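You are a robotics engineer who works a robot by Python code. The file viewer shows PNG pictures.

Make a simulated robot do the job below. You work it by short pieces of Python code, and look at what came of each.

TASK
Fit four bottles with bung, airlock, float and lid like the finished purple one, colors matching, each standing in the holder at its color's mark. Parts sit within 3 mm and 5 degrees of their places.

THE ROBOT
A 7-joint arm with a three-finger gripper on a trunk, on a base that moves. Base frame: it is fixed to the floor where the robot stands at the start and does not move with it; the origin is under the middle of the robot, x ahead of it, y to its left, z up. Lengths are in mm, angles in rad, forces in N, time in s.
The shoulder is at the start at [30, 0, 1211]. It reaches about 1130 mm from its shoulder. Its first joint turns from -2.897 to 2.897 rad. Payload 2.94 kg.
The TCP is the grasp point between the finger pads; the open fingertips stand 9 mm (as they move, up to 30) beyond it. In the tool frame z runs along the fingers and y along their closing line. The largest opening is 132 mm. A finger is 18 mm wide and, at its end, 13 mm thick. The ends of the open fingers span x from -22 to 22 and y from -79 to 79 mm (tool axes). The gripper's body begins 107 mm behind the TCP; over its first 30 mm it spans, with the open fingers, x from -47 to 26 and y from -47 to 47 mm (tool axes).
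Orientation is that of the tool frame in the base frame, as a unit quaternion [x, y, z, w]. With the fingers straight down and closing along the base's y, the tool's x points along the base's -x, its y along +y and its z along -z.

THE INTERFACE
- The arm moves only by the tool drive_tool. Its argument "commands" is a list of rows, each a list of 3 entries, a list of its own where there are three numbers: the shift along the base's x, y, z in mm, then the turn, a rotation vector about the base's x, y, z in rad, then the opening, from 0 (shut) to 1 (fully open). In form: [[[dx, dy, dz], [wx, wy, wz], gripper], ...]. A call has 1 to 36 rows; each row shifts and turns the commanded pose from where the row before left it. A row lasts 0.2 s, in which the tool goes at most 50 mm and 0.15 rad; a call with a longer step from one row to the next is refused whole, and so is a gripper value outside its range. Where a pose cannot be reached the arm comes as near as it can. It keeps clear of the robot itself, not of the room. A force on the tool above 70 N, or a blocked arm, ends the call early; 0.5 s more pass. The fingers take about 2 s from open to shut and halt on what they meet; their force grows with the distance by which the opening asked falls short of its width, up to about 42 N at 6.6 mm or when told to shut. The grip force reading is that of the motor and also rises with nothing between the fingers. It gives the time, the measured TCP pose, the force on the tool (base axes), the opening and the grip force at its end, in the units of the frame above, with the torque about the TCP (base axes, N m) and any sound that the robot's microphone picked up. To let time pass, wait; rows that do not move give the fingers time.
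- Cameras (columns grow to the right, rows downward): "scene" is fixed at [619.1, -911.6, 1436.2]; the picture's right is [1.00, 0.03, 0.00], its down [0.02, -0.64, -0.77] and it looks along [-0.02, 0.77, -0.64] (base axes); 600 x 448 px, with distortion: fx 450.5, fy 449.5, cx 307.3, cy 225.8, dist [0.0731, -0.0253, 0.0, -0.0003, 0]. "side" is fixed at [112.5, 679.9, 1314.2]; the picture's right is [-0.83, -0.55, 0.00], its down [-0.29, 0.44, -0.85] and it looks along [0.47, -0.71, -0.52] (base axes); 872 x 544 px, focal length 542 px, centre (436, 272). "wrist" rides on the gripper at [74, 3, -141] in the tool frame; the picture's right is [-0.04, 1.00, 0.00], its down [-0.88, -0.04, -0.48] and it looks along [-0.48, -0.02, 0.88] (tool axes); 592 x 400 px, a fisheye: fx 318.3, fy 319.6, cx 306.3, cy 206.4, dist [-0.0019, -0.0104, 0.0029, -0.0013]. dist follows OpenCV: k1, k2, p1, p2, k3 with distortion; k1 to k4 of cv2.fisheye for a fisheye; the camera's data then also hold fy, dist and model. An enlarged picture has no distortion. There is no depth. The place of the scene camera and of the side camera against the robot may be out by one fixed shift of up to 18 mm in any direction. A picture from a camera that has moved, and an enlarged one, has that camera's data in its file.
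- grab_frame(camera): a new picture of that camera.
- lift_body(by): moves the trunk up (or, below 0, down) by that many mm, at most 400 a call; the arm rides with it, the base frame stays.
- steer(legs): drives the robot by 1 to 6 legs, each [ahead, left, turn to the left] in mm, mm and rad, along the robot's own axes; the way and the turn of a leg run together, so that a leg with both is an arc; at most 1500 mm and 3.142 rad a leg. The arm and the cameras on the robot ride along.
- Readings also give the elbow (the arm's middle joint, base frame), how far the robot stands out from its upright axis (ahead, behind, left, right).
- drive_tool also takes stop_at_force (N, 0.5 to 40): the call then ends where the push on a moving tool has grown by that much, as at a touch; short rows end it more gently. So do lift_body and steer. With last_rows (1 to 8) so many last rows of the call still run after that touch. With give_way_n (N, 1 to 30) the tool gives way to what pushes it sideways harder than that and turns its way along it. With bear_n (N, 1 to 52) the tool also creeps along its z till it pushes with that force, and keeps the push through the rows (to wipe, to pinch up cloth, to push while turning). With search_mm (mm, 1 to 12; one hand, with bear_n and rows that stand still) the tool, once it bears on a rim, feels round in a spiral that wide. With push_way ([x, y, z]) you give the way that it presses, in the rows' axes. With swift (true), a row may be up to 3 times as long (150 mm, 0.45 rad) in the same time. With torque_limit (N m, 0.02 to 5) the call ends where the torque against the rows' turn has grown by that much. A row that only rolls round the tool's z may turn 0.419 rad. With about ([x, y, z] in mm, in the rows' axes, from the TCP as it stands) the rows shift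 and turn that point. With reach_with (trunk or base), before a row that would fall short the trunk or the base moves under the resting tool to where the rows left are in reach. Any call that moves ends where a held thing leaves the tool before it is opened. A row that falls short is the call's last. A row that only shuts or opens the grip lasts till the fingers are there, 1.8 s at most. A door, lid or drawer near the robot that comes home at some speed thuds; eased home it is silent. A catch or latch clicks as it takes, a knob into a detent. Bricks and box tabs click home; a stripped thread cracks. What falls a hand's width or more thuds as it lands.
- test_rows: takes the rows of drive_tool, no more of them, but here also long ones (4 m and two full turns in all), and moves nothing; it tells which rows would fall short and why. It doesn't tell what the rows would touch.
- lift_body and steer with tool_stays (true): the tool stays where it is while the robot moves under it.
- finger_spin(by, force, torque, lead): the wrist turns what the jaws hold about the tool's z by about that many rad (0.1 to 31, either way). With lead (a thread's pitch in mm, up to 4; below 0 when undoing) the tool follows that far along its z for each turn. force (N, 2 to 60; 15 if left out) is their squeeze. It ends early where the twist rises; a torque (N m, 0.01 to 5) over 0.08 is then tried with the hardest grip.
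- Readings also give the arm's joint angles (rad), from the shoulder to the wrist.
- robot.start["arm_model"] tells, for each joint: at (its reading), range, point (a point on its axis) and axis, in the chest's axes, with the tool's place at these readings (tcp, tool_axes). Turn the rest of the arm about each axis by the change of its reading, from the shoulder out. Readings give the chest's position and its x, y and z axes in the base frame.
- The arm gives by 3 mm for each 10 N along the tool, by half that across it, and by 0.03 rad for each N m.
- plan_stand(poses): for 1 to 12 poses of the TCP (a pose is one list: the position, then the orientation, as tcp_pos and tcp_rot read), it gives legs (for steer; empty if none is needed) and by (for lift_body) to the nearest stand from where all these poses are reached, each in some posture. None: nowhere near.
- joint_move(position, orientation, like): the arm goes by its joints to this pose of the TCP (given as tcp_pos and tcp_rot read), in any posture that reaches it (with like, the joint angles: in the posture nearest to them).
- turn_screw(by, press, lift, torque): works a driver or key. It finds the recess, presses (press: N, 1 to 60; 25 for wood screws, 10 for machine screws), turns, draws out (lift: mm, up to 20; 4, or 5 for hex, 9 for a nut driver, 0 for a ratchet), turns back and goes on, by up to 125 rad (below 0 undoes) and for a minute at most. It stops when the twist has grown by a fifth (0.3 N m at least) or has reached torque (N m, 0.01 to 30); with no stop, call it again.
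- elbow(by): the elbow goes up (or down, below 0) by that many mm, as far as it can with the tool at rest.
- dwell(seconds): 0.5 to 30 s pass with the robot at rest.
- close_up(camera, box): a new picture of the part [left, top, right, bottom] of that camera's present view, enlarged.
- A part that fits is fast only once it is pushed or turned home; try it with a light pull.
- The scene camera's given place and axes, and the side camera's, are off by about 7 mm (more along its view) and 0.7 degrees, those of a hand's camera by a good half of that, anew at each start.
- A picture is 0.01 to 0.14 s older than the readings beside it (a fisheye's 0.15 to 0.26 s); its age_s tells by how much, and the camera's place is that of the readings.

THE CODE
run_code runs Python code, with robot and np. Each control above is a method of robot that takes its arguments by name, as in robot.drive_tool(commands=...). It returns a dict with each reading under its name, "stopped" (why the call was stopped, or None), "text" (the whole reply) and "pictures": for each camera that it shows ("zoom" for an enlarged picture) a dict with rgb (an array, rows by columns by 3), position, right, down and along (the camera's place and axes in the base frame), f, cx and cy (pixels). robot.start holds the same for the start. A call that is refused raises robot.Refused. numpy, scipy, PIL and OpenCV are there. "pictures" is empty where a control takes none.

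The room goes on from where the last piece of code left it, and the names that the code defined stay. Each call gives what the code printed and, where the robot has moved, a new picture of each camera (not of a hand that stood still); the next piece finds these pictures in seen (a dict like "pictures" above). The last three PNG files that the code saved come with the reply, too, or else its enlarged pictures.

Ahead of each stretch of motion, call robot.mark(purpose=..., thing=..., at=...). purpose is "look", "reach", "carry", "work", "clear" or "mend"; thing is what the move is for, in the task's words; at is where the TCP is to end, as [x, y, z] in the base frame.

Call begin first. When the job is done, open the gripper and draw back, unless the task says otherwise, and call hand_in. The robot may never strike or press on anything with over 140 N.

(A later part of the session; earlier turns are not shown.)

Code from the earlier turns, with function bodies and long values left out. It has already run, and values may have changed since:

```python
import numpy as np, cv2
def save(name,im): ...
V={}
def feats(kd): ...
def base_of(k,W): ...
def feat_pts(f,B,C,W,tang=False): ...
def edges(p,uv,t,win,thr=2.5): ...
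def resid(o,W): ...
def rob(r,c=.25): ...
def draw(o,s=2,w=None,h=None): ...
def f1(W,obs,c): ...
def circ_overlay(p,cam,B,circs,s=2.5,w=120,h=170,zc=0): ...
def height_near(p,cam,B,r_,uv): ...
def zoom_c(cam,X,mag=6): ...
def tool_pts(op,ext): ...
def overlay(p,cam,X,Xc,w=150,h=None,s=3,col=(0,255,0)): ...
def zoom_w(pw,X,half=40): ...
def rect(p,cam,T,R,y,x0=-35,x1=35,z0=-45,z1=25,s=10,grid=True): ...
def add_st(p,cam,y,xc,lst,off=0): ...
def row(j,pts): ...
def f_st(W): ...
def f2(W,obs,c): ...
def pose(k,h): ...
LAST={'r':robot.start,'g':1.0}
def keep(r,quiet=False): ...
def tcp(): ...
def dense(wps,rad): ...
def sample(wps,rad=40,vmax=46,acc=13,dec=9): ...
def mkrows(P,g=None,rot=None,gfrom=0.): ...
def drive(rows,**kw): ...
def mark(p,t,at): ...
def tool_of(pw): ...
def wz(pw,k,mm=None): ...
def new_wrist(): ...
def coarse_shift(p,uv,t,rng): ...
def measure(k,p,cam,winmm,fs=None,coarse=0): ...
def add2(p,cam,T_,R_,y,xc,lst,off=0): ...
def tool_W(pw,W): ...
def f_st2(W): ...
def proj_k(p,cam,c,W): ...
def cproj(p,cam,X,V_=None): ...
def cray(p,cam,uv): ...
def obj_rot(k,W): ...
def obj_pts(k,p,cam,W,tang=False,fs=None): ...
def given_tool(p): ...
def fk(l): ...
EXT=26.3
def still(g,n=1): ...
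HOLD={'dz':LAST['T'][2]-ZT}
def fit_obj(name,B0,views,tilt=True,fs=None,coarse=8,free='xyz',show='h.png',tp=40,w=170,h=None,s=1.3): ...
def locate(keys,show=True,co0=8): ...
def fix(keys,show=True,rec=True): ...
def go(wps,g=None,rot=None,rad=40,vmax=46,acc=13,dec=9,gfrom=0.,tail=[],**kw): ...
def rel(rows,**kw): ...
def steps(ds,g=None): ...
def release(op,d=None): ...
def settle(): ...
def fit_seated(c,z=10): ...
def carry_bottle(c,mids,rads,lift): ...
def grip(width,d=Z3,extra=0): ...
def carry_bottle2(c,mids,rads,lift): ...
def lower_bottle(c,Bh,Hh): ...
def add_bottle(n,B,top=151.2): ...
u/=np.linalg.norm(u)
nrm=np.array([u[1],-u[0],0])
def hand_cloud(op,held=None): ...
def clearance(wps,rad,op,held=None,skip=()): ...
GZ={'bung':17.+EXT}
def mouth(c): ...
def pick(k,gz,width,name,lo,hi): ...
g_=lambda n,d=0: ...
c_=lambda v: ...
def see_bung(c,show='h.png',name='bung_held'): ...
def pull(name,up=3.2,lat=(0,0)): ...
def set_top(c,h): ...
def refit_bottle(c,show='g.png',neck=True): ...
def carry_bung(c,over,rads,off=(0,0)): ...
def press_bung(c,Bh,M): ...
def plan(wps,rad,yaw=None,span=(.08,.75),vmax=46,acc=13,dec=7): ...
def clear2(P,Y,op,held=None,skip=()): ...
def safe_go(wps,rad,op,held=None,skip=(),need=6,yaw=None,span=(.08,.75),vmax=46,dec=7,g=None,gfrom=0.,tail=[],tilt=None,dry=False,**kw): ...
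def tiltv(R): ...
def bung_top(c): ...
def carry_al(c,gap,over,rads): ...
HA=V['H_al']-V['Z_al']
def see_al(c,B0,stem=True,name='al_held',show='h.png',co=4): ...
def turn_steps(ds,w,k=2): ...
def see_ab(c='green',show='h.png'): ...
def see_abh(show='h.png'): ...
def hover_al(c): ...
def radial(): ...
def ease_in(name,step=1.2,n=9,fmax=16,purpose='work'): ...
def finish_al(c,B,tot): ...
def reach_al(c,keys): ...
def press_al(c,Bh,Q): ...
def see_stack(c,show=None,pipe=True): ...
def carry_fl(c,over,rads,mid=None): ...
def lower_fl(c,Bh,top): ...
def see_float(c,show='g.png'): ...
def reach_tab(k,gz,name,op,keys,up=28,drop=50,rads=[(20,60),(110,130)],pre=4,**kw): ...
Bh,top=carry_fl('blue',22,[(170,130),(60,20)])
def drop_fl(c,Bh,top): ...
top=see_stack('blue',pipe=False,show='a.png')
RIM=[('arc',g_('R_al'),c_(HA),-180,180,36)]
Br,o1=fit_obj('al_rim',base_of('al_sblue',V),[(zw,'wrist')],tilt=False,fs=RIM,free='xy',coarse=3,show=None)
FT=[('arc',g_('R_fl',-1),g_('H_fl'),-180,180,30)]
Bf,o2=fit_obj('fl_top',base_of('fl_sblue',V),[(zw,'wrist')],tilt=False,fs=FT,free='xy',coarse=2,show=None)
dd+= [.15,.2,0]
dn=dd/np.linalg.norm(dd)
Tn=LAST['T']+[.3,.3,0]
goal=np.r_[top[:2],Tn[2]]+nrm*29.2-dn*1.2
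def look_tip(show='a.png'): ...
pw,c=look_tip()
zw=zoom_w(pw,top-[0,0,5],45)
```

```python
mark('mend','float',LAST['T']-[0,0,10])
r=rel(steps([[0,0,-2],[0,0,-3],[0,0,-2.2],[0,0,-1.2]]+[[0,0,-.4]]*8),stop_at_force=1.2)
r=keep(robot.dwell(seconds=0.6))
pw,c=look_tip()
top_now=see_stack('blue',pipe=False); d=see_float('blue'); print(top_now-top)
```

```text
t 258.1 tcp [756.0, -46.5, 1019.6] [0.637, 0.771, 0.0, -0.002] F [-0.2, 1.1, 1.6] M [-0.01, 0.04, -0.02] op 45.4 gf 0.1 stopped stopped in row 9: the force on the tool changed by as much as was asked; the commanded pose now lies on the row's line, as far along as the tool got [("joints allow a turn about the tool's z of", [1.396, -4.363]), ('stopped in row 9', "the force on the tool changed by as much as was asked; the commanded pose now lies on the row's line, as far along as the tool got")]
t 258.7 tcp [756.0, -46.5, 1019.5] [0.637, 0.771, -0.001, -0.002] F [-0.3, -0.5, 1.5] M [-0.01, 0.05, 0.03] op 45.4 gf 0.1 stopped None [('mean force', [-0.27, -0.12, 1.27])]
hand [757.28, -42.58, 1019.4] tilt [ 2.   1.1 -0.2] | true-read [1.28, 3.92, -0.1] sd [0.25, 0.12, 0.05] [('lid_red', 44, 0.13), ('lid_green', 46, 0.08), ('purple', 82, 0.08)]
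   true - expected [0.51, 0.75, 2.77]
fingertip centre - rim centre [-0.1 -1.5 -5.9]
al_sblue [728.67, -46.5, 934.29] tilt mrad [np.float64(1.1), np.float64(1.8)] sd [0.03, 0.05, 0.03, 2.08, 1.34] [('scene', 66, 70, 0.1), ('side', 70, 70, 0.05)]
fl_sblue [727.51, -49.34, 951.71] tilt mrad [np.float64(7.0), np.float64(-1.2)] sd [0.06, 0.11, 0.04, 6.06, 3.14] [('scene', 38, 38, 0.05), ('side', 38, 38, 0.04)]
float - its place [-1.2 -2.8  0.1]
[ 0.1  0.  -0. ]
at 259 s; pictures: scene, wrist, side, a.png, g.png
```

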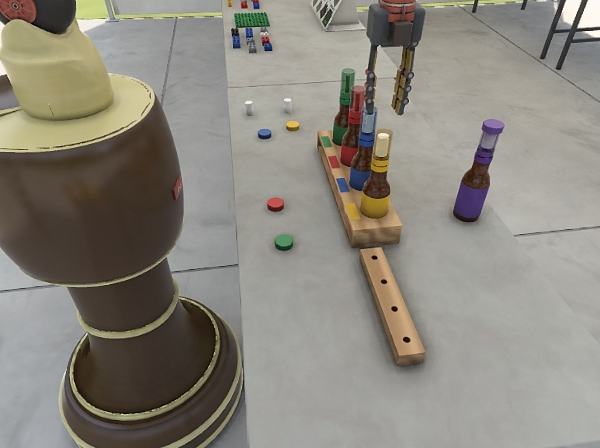

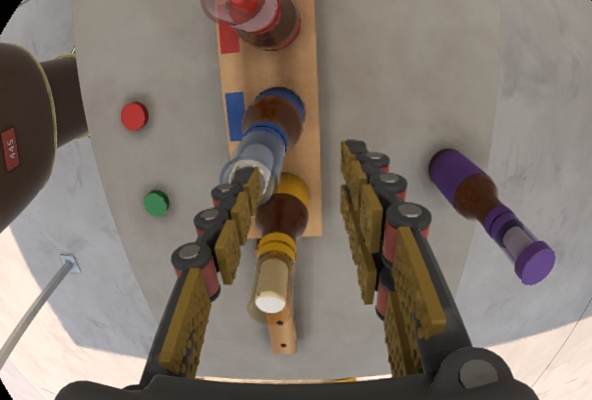

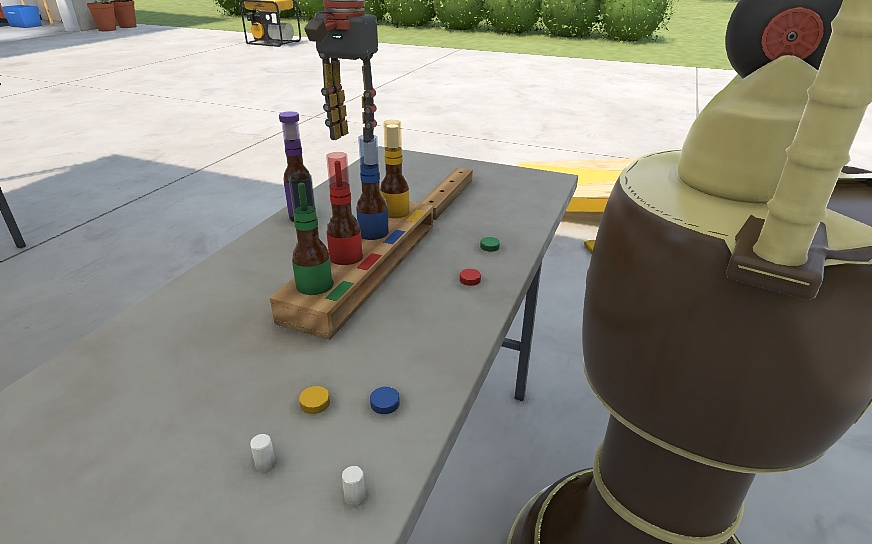

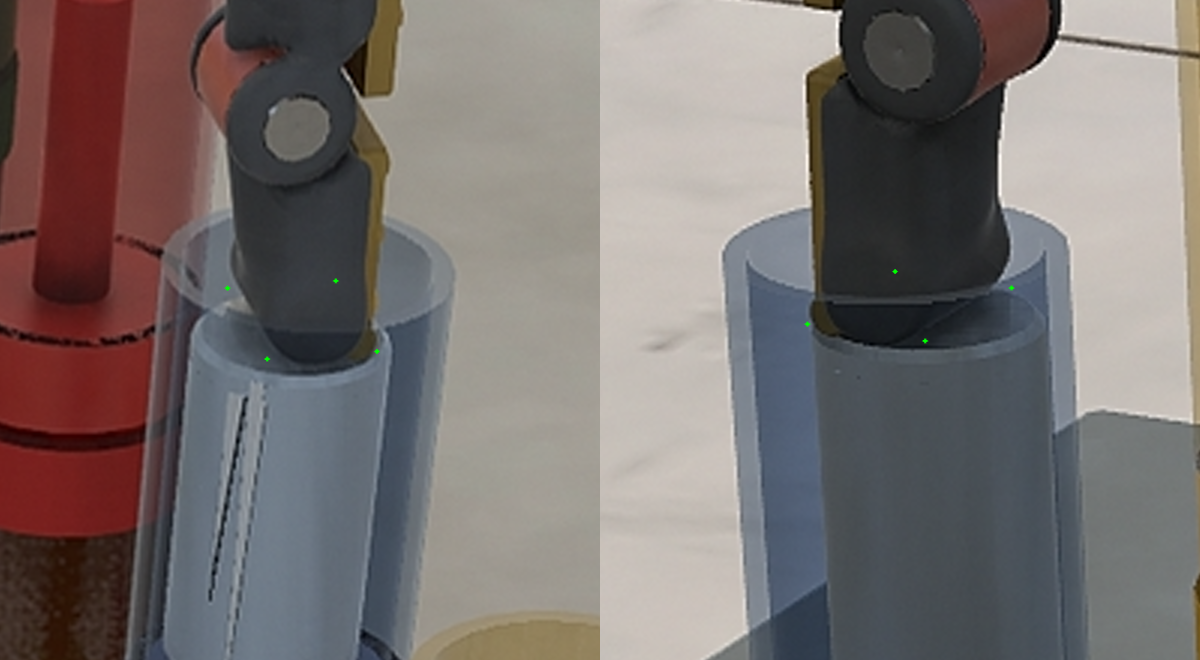

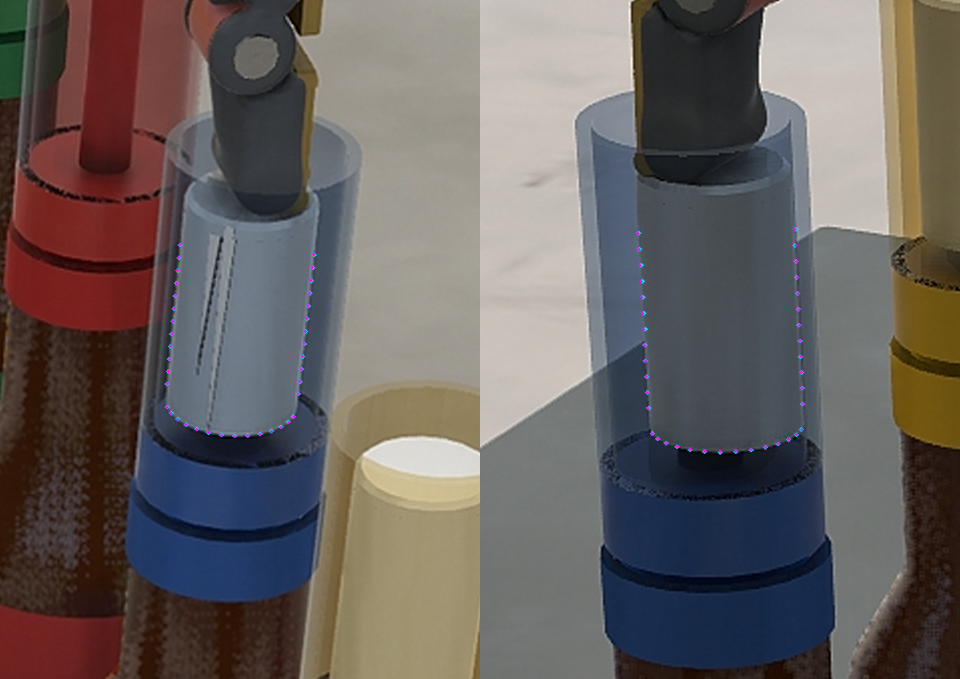

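```python
mark('mend','float',LAST['T']+dn*3)
r=rel(steps([dn*1.+[0,0,.1],dn*1.,dn*1.])+still(LAST['g'],4))
pw,c=look_tip()
top_now=see_stack('blue',pipe=False); print('rim moved',top_now-top)
V['fl_guess']=0
d=see_float('blue')
```

```text
t 260.2 tcp [757.6, -43.6, 1021.1] [0.637, 0.771, -0.001, -0.002] F [0.3, -1.1, 2.3] M [-0.03, 0.08, 0.0] op 45.4 gf 0.1 stopped None [('mean force', [-0.49, -0.21, 2.02]), ("joints allow a turn about the tool's z of", [1.396, -4.363])]
hand [758.72, -40.17, 1019.5] tilt [1.4 1.8 0.1] | true-read [1.12, 3.43, -1.6] sd [0.25, 0.12, 0.04] [('lid_red', 44, 0.12), ('lid_green', 46, 0.09), ('purple', 82, 0.08)]
   true - expected [0.27, -0.37, -0.0]
fingertip centre - rim centre [ 1.3  0.9 -5.8]
al_sblue [729.32, -45.59, 934.45] tilt mrad [np.float64(-3.3), np.float64(5.3)] sd [0.04, 0.05, 0.03, 2.16, 1.39] [('scene', 70, 70, 0.15), ('side', 70, 70, 0.06)]
rim moved [0.9 1.2 0.2]
fl_sblue [728.11, -47.81, 951.87] tilt mrad [np.float64(5.2), np.float64(6.7)] sd [0.05, 0.11, 0.04, 6.59, 3.12] [('scene', 38, 38, 0.04), ('side', 38, 38, 0.07)]
float - its place [-1.3 -2.3  0.1]
at 260 s; pictures: scene, wrist, side, a.png, g.png
```

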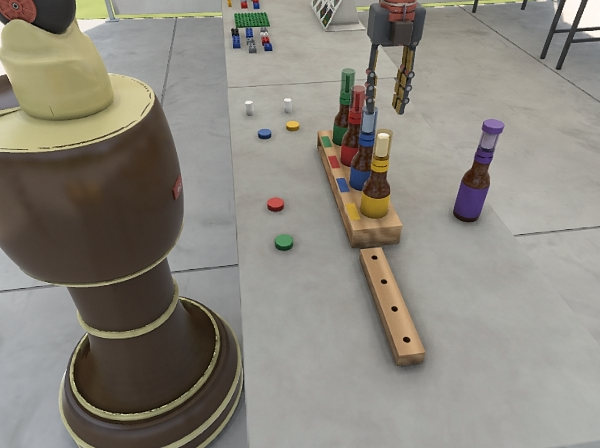

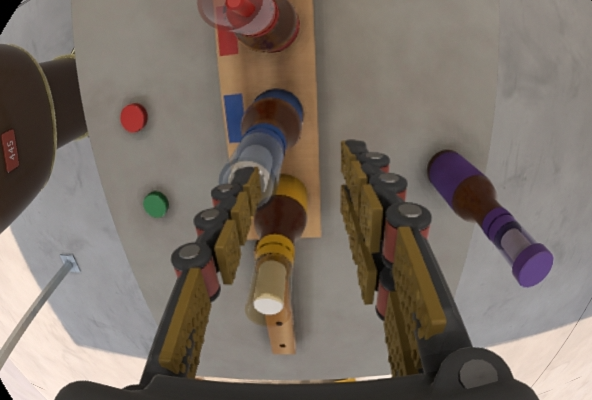

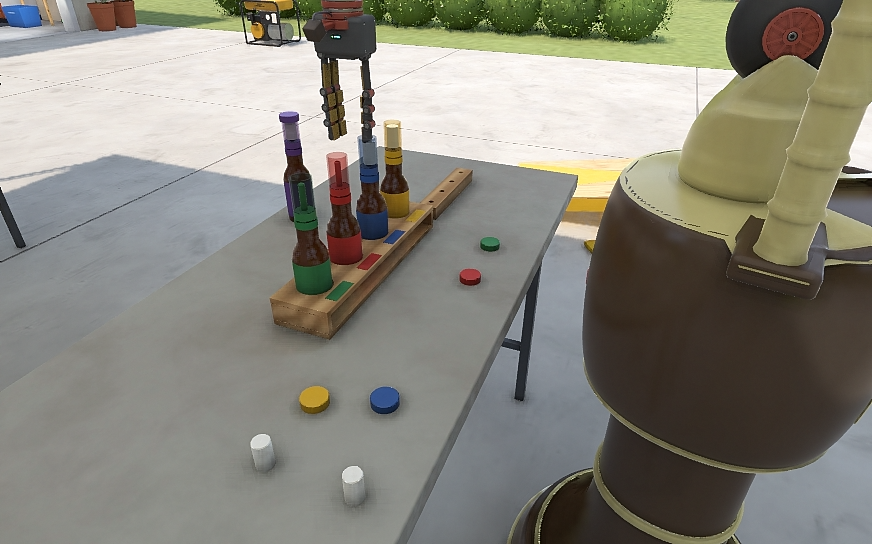

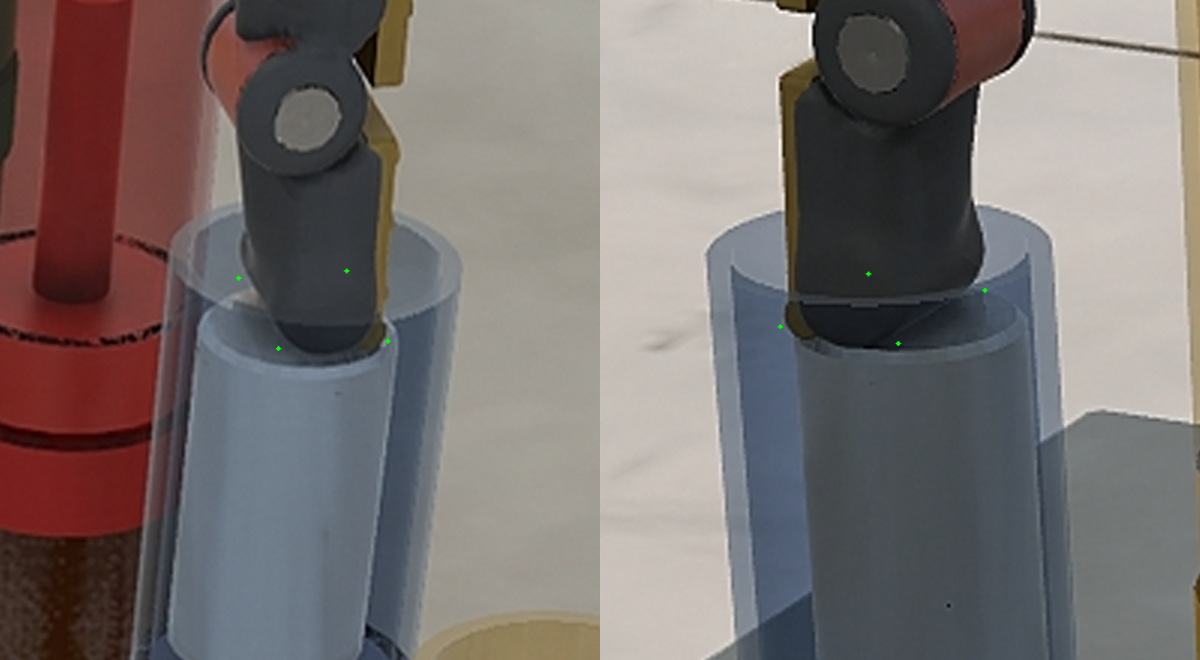

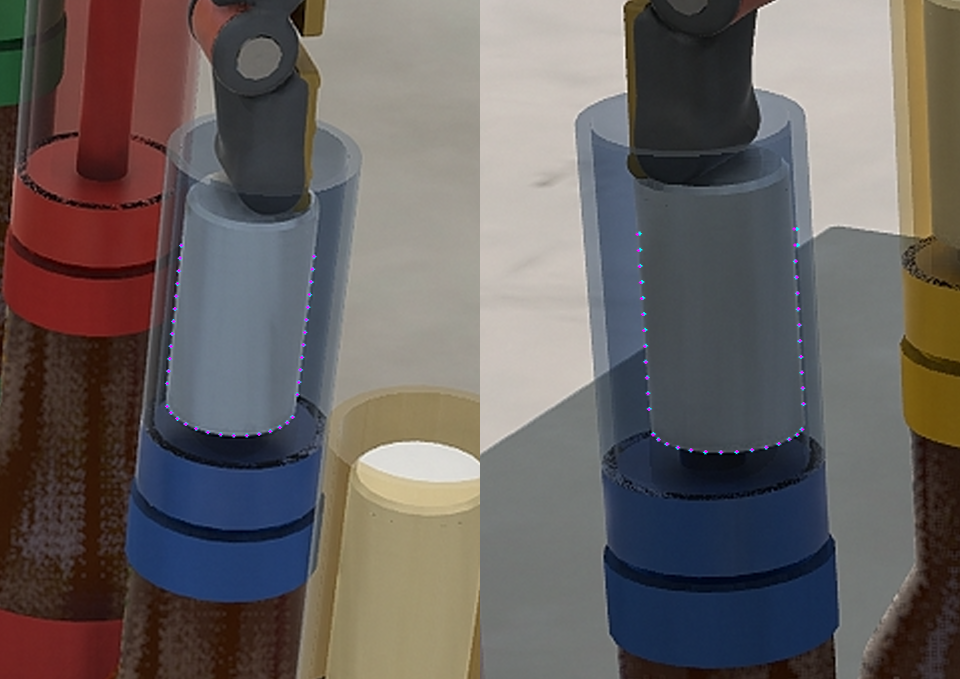

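```python
dn2=np.array([.55,.835,0])
mark('mend','float',LAST['T']+dn2*3)
r=rel(steps([dn2*1.+[0,0,.15],dn2*1.+[0,0,.1],dn2*1.])+still(LAST['g'],4))
pw,c=look_tip()
top_now=see_stack('blue',pipe=False); print('rim moved',top_now-top)
d=see_float('blue')
```

```text
t 261.7 tcp [758.5, -41.9, 1021.3] [0.637, 0.771, 0.0, -0.002] F [0.0, 0.2, 0.8] M [-0.03, 0.03, 0.01] op 45.4 gf 0.3 stopped None [('mean force', [-0.42, -0.04, 0.06]), ("joints allow a turn about the tool's z of", [1.396, -4.363])]
hand [759.91, -37.45, 1019.61] tilt [ 1.6 -0.6  0.1] | true-read [1.41, 4.45, -1.69] sd [0.27, 0.12, 0.05] [('lid_red', 44, 0.12), ('lid_green', 46, 0.08), ('purple', 82, 0.08)]
   true - expected [-0.46, 0.19, -0.14]
fingertip centre - rim centre [ 2.5  3.6 -5.7]
al_sblue [728.76, -46.43, 934.35] tilt mrad [np.float64(0.9), np.float64(2.2)] sd [0.03, 0.05, 0.03, 2.14, 1.4] [('scene', 64, 70, 0.12), ('side', 70, 70, 0.06)]
rim moved [0.2 0.1 0.1]
fl_sblue [728.38, -47.35, 951.77] tilt mrad [np.float64(4.0), np.float64(0.5)] sd [0.06, 0.11, 0.04, 6.41, 3.35] [('scene', 38, 38, 0.07), ('side', 38, 38, 0.06)]
float - its place [-0.4 -0.9  0.1]
at 262 s; pictures: scene, wrist, side, a.png, g.png
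```

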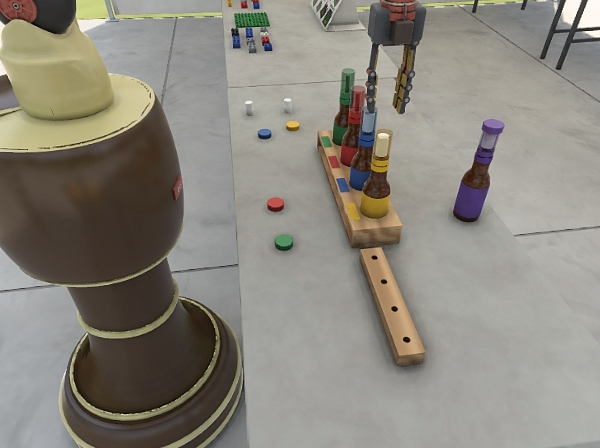

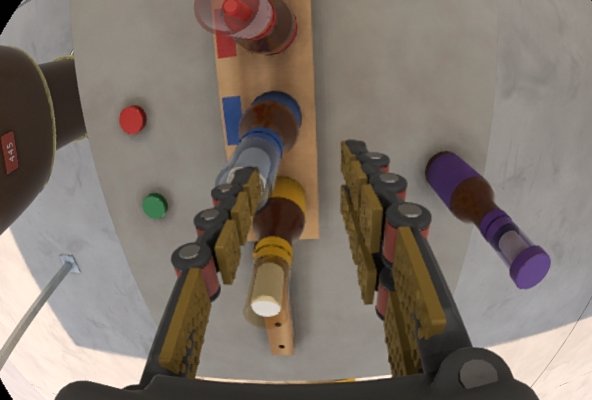

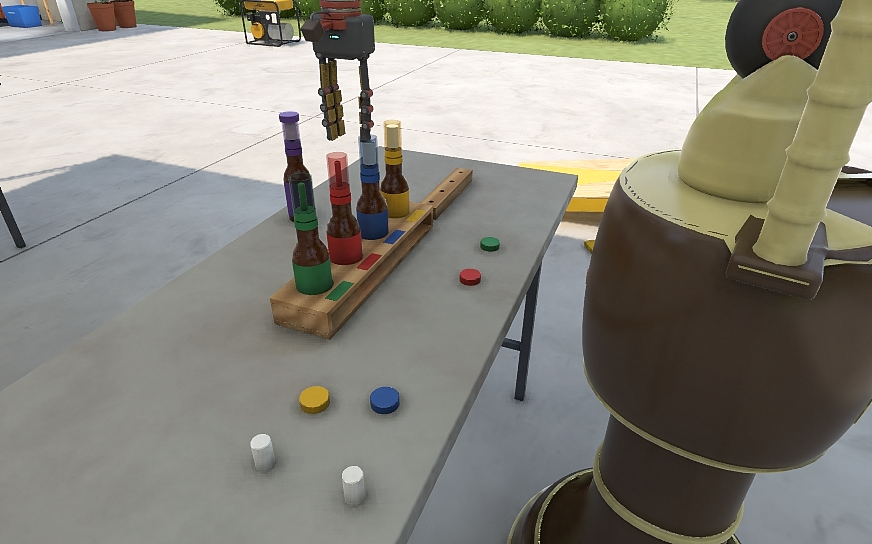

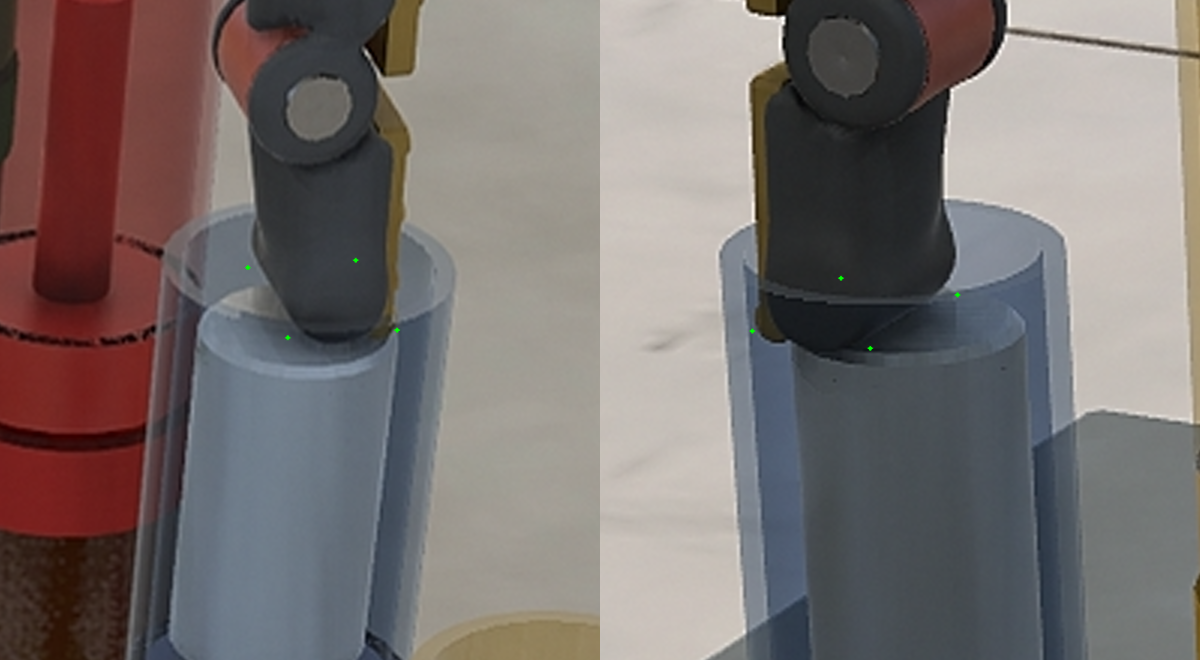

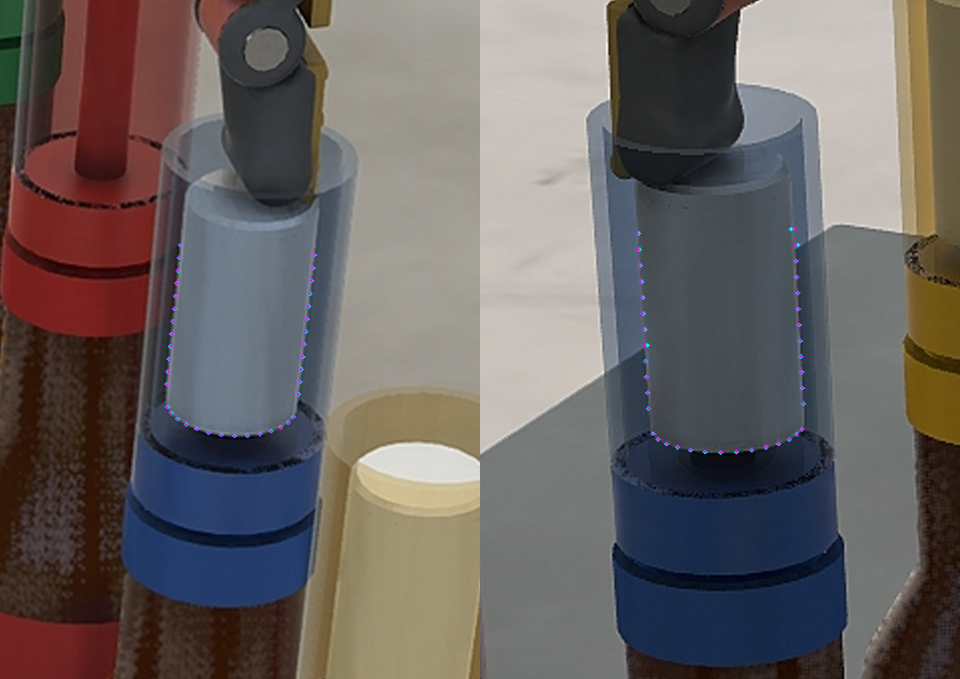

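```python
mark('clear','float',LAST['T']+[0,0,20])
GZ['fl']=V['H_fl']-7+EXT
B=base_of('fl2',V); goal=B+[0,0,GZ['fl']+4]
a0=LAST['T']+[-.5,-.9,14]; a=a0+[0,0,30]
print(clear2(*plan([a0,a,np.r_[goal[:2],a[2]-40],goal],[2,(26,60),(150,150)]),46,skip=('Bblue',)))
mark('reach','float',goal)
r=safe_go([a0,a,np.r_[goal[:2],a[2]-40],goal],[2,(26,60),(150,150)],46,skip=('Bblue',))
settle()
pw,T,R,ob=fix(['fl2','lid_yellow','lid_blue']); print(goal-T)
see_stack('blue',pipe=False); see_float('blue')
```

```text
rows 20 clearance [('fl2', 11.4), ('Bgreen', 18.4), ('Bred', 27.4), ('fl1', 69.6)]
11.421741781813017
rows 20 clearance [('fl2', 11.4), ('Bgreen', 18.4), ('Bred', 27.4), ('fl1', 69.6)]
t 266.2 tcp [524.6, 411.8, 824.5] [0.637, 0.771, 0.0, -0.002] F [0.3, 0.3, 0.5] M [0.0, 0.03, 0.02] op 45.4 gf 0.0 stopped None [("joints allow a turn about the tool's z of", [0.524, -5.236])]
hand [523.43, 418.9, 821.28] tilt [ 0.7  2.8 -2.1] | true-read [-1.27, 7.1, -3.12] sd [0.17, 0.16, 0.31] [('fl2', 37, 0.07), ('lid_yellow', 44, 0.05), ('lid_blue', 34, 0.07)]
   true - expected [0.53, 0.38, -1.16]
[-0.5 -0.4  1.2]
al_sblue [728.57, -46.57, 934.3] tilt mrad [np.float64(1.4), np.float64(1.2)] sd [0.03, 0.05, 0.03, 2.05, 1.31] [('scene', 70, 70, 0.1), ('side', 70, 70, 0.05)]
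fl_sblue [728.07, -47.88, 951.73] tilt mrad [np.float64(1.9), np.float64(-2.1)] sd [0.06, 0.11, 0.04, 6.46, 3.25] [('scene', 38, 38, 0.06), ('side', 38, 38, 0.05)]
float - its place [-0.5 -1.3  0.1]
at 267 s; pictures: scene, wrist, side, w.png, g.png
```

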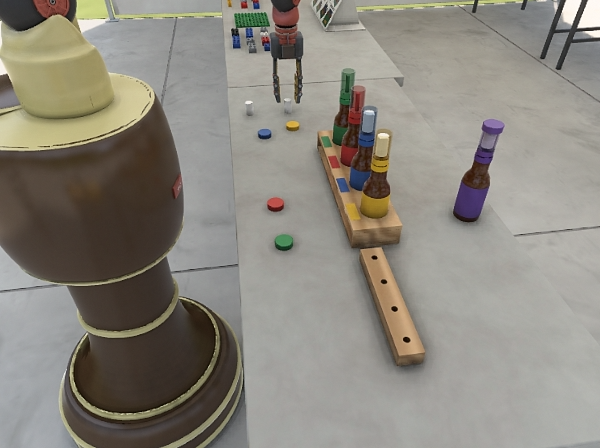

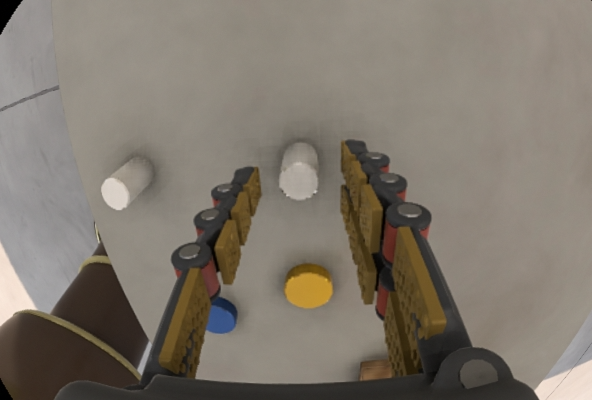

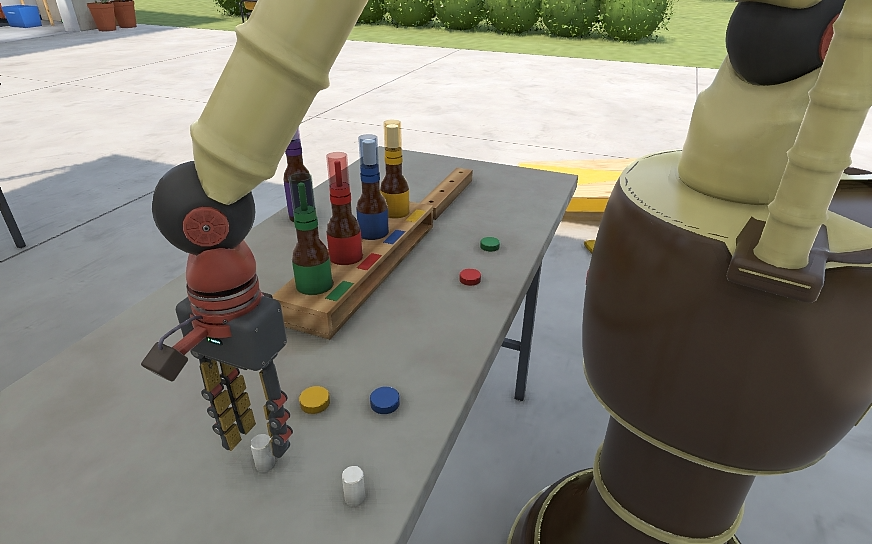

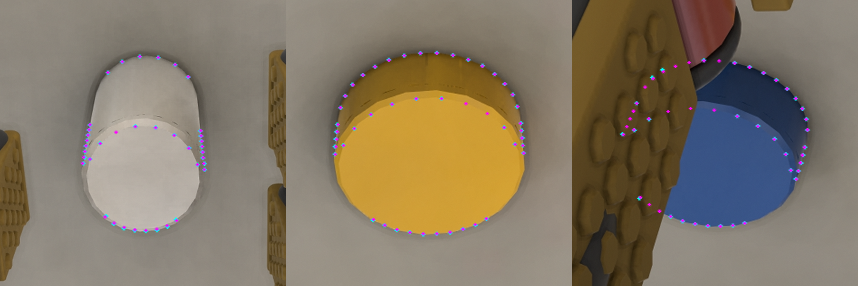

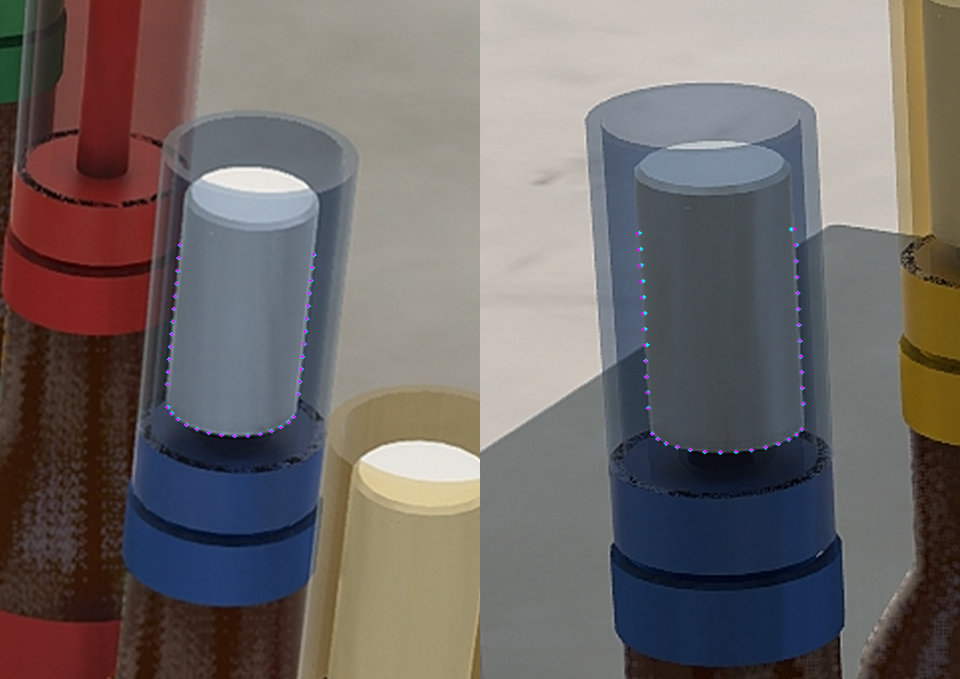

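```python
def in_hand(name,fs,dz,half=45):
    pw=new_wrist(); T_,R_=tool_of(pw); B0=T_+R_@[0,0,dz]
    zw=zoom_w(pw,T_+R_@[0,0,24],half); zw['_id']=pw['_id']
    B,ob=fit_obj(name,B0,[(zw,'wrist')],fs=fs,tilt=False,coarse=3,show='w.png',w=150)
    o=R_.T@(B-T_); print('in the hand',np.round(o,2)); return o
r=pick('fl2',GZ['fl'],19.5,'float',19,24)
Bh,top=carry_fl('red',26,[(170,170),(50,23)])
FFW=[('arc',g_('R_fl',-1),g_('H_fl'),-180,180,24),('arc',g_('R_fl'),c_(0),-60,60,12),('side',g_('R_fl'),(c_(3),c_(24)),0,0,6)]
o=in_hand('fl_w',FFW,HOLD['dz'],36)
```

```text
t 268.6 tcp [524.0, 410.7, 822.1] [0.637, 0.771, 0.001, -0.004] F [0.4, 0.3, -0.7] M [0.0, -0.01, -0.03] op 21.9 gf 12.0 stopped None [('mean force', [-0.11, -0.36, 0.0]), ("joints allow a turn about the tool's z of", [0.524, -5.236])]
al_sred [710.25, 54.22, 934.29] tilt mrad [np.float64(0.5), np.float64(2.7)] sd [0.04, 0.05, 0.02, 1.6, 1.17] [('scene', 94, 100, 0.12), ('side', 100, 100, 0.06)]
rows 19 clearance [('Bred', 5.1), ('Bgreen', 30.5), ('lid_yellow', 70.0), ('Bblue', 72.3)]
t 273.1 tcp [710.7, 50.9, 1067.5] [0.637, 0.77, 0.001, -0.003] F [0.5, -0.2, -0.7] M [-0.02, 0.01, -0.01] op 21.9 gf 11.7 stopped None [('mean force', [0.25, 0.04, -0.2]), ("joints allow a turn about the tool's z of", [1.222, -4.538])]
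fl_held [710.91, 55.8, 1004.36] tilt mrad [np.float64(3.8), np.float64(-14.9)] sd [0.07, 0.11, 0.03, 5.82, 3.96] [('scene', 43, 44, 0.07), ('side', 44, 44, 0.09)]
float - rim [0.5 1.6 5.3]
fl_w [708.14, 54.25, 1007.6] tilt mrad [0, 0] sd [0.04, 0.15, 0.38] [('wrist', 47, 48, 0.08)]
in the hand [ 1.5  0.6 57.3]
at 273 s; pictures: scene, wrist, side, h.png, w.png
```

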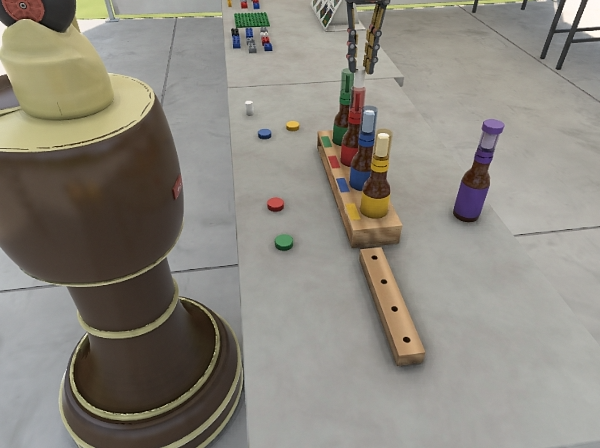

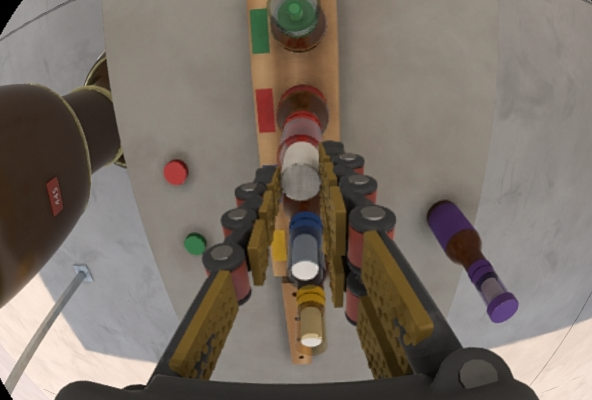

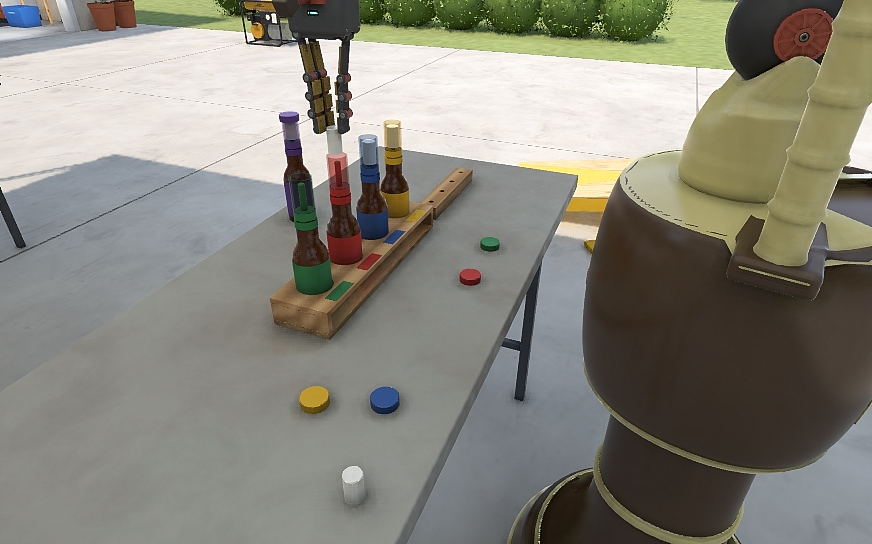

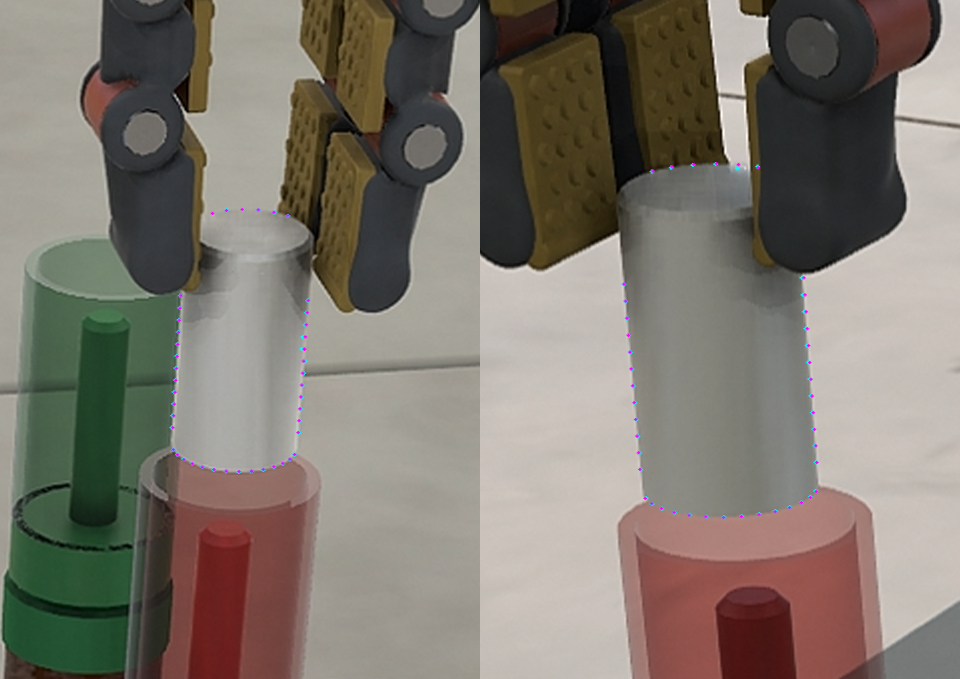

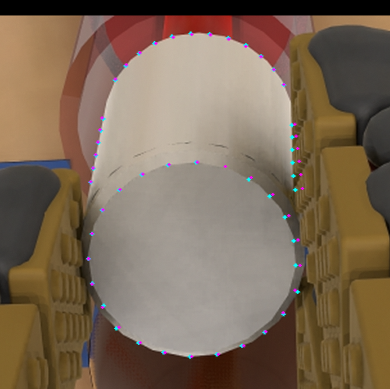

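```python
print(Bh,top,LAST['T'],LAST['g']*132)
r,B=lower_fl('red',Bh,top)
print(r['stopped'],r['ft_force'],r['opening'],r['gripper_force'])
```

```text
[ 710.9   55.8 1004.4] [710.4  54.2 999. ] [ 710.4   54.2 1063.5] 19.5
t 275.4 tcp [708.7, 48.8, 1027.8] [0.637, 0.77, 0.001, -0.003] F [-0.6, 0.0, -0.5] M [-0.02, 0.01, -0.03] op 21.9 gf 11.0 stopped None [("joints allow a turn about the tool's z of", [1.222, -4.538])]
fl_held [709.98, 54.06, 967.48] tilt mrad [np.float64(-8.0), np.float64(-1.7)] sd [0.06, 0.1, 0.03, 5.63, 3.93] [('scene', 42, 44, 0.08), ('side', 44, 44, 0.1)]
float - rim [ -0.5  -0.1 -31.5]
None [-0.6, 0.0, -0.5] 21.9 11.0
at 275 s; pictures: scene, wrist, side, h.png
```

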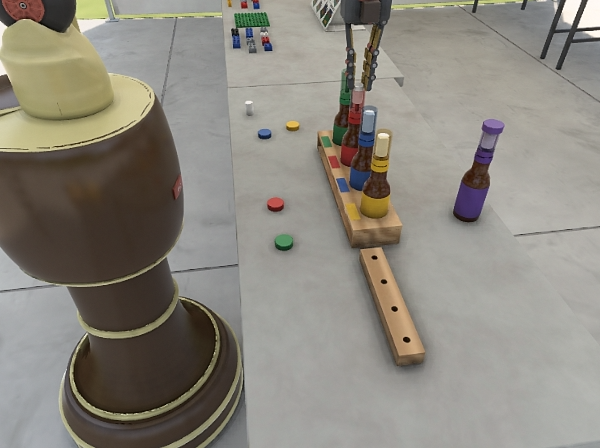

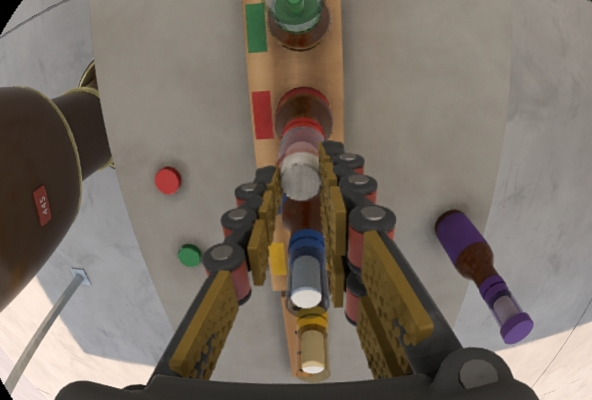

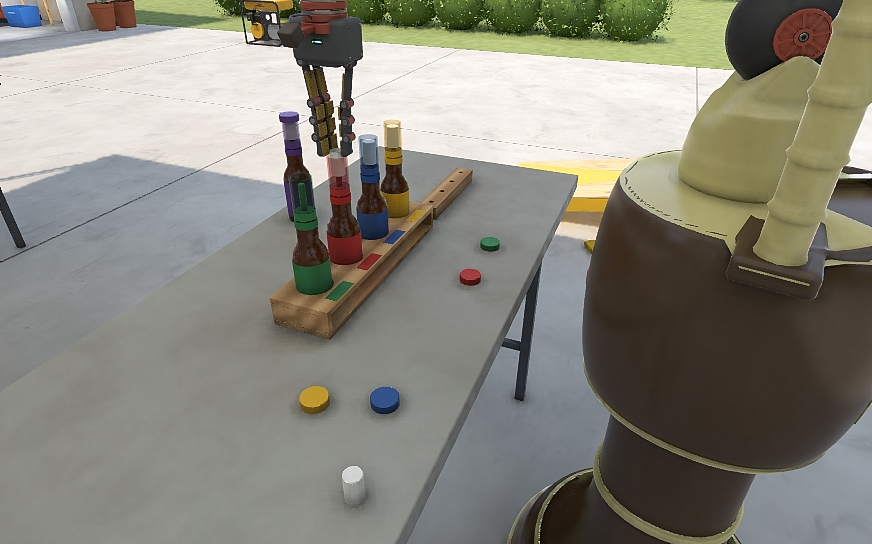

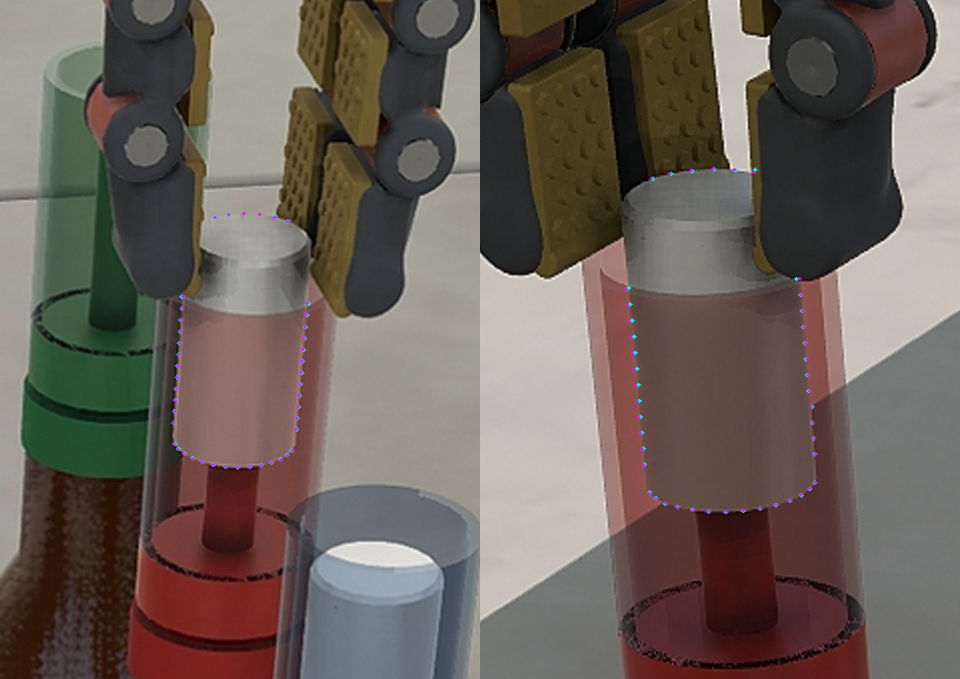

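```python
mark('clear','float',LAST['T']+[0,0,25])
r=release(46)
d=see_float('red'); print(np.linalg.norm(d))
```

```text
t 276.4 tcp [708.8, 48.8, 1028.2] [0.637, 0.77, 0.001, -0.002] F [-0.2, 0.0, 0.0] M [-0.01, 0.0, -0.01] op 45.5 gf 0.0 stopped None [('mean force', [-0.08, -0.12, 0.12]), ("joints allow a turn about the tool's z of", [1.222, -4.538])]
fl_sred [711.96, 52.81, 951.72] tilt mrad [np.float64(2.3), np.float64(-0.2)] sd [0.06, 0.1, 0.04, 6.06, 3.31] [('scene', 38, 38, 0.05), ('side', 38, 38, 0.04)]
float - its place [ 1.6 -1.4  0.1]
2.1709413941609306
at 276 s; pictures: scene, wrist, side, g.png
```

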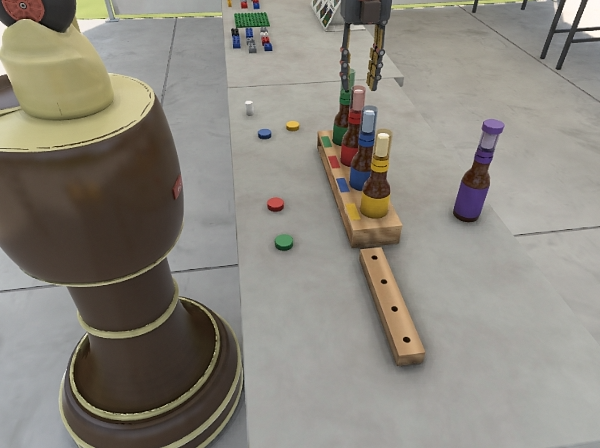

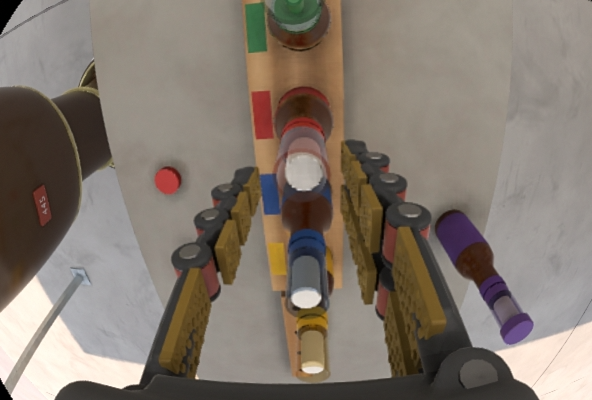

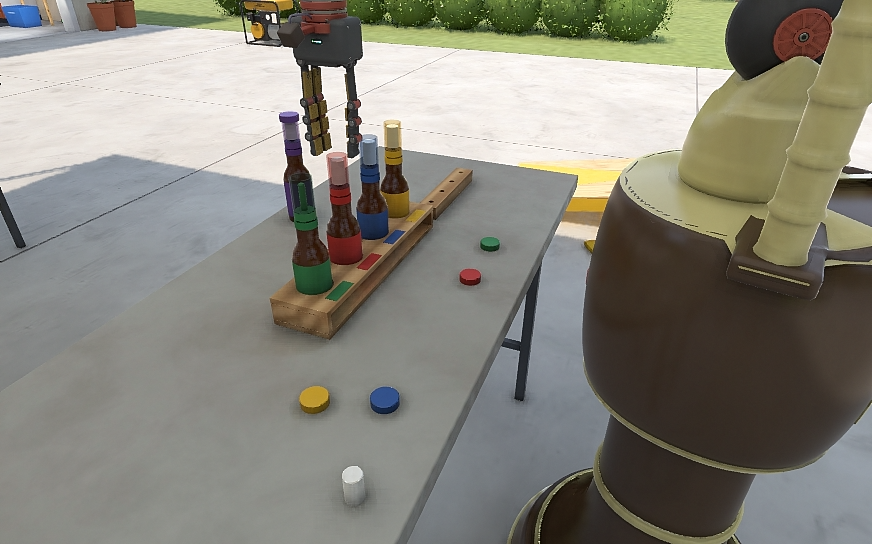

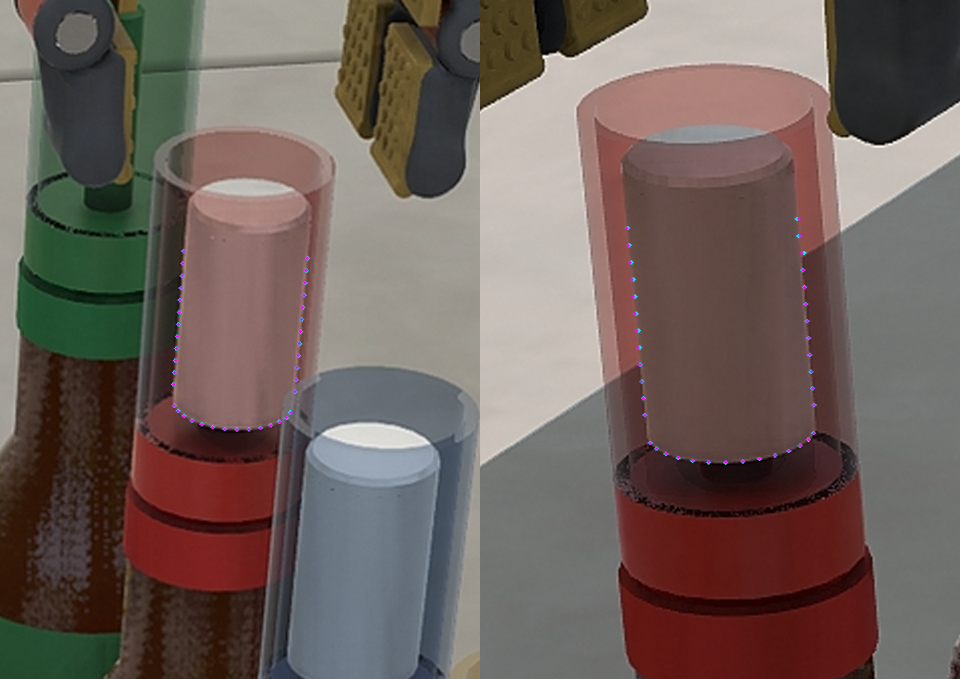

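```python
for i in range(2):
    top=see_stack('red',pipe=False,show='h.png'); d=see_float('red'); print(np.round(top,2),np.linalg.norm(d))
print({k:round(v,2) for k,v in V.items() if '.' not in k})
print(nrm,u,LAST['T'])
```

```text
al_sred [710.26, 54.25, 934.29] tilt mrad [np.float64(0.7), np.float64(2.6)] sd [0.04, 0.05, 0.03, 2.02, 1.46] [('scene', 65, 70, 0.14), ('side', 70, 70, 0.06)]
fl_sred [711.95, 52.79, 951.71] tilt mrad [np.float64(-0.4), np.float64(0.5)] sd [0.06, 0.1, 0.04, 6.04, 3.33] [('scene', 38, 38, 0.05), ('side', 38, 38, 0.04)]
float - its place [ 1.6 -1.4  0.1]
[710.4  54.2 999. ] 2.198714619137109
al_sred [710.25, 54.25, 934.29] tilt mrad [np.float64(0.8), np.float64(2.5)] sd [0.04, 0.05, 0.03, 2.02, 1.46] [('scene', 65, 70, 0.14), ('side', 70, 70, 0.07)]
fl_sred [711.96, 52.81, 951.72] tilt mrad [np.float64(2.2), np.float64(-0.2)] sd [0.06, 0.1, 0.04, 6.03, 3.31] [('scene', 38, 38, 0.05), ('side', 38, 38, 0.04)]
float - its place [ 1.7 -1.4  0.1]
[710.4  54.2 999. ] 2.189119101808714
{'zt': np.float64(758.91), 'H_bot': np.float64(151.14), 'H_bung': np.float64(28.16), 'H_lid': np.float64(13.1), 'H_fl': np.float64(40.23), 'H_h': np.float64(52.25), 'H_al': np.float64(96.74), 'H_purple': np.float64(233.84), 'R_bung': np.float64(17.51), 'T_bung': np.float64(12.01), 'Rch': np.float64(3.86), 'Rplug': np.float64(10.2), 'R_lid': np.float64(19.75), 'R_fl': np.float64(11.58), 'R_bot': np.float64(29.41), 'Zl0': np.float64(15.09), 'Zl1': np.float64(94.75), 'R_neck': np.float64(16.46), 'R_mouth': np.float64(13.72), 'R_h': np.float64(30.54), 'R_al': np.float64(16.71), 'Z_al': np.float64(32.01), 'T_al': 12.0, 'R_pipe': np.float64(4.82), 'Z_pipe': np.float64(86.72), 'px': np.float64(4.25), 'pz': np.float64(4.19), 'hh': np.float64(66.61), 'tilt': np.float64(4.74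), 'xc': np.float64(13.11), 'ext0': np.float64(5.11), 'hh2': np.float64(29.17), 'ext2': np.float64(26.34), 'tilt2': np.float64(2.63), 'Rplug2': 12.9, 'R_ali': 14.2, 'fl_guess': 0}
[1.  0.2 0. ] [-0.2  1.   0. ] [ 710.4   54.2 1026.8]
at 276 s; pictures: h.png, g.png
```

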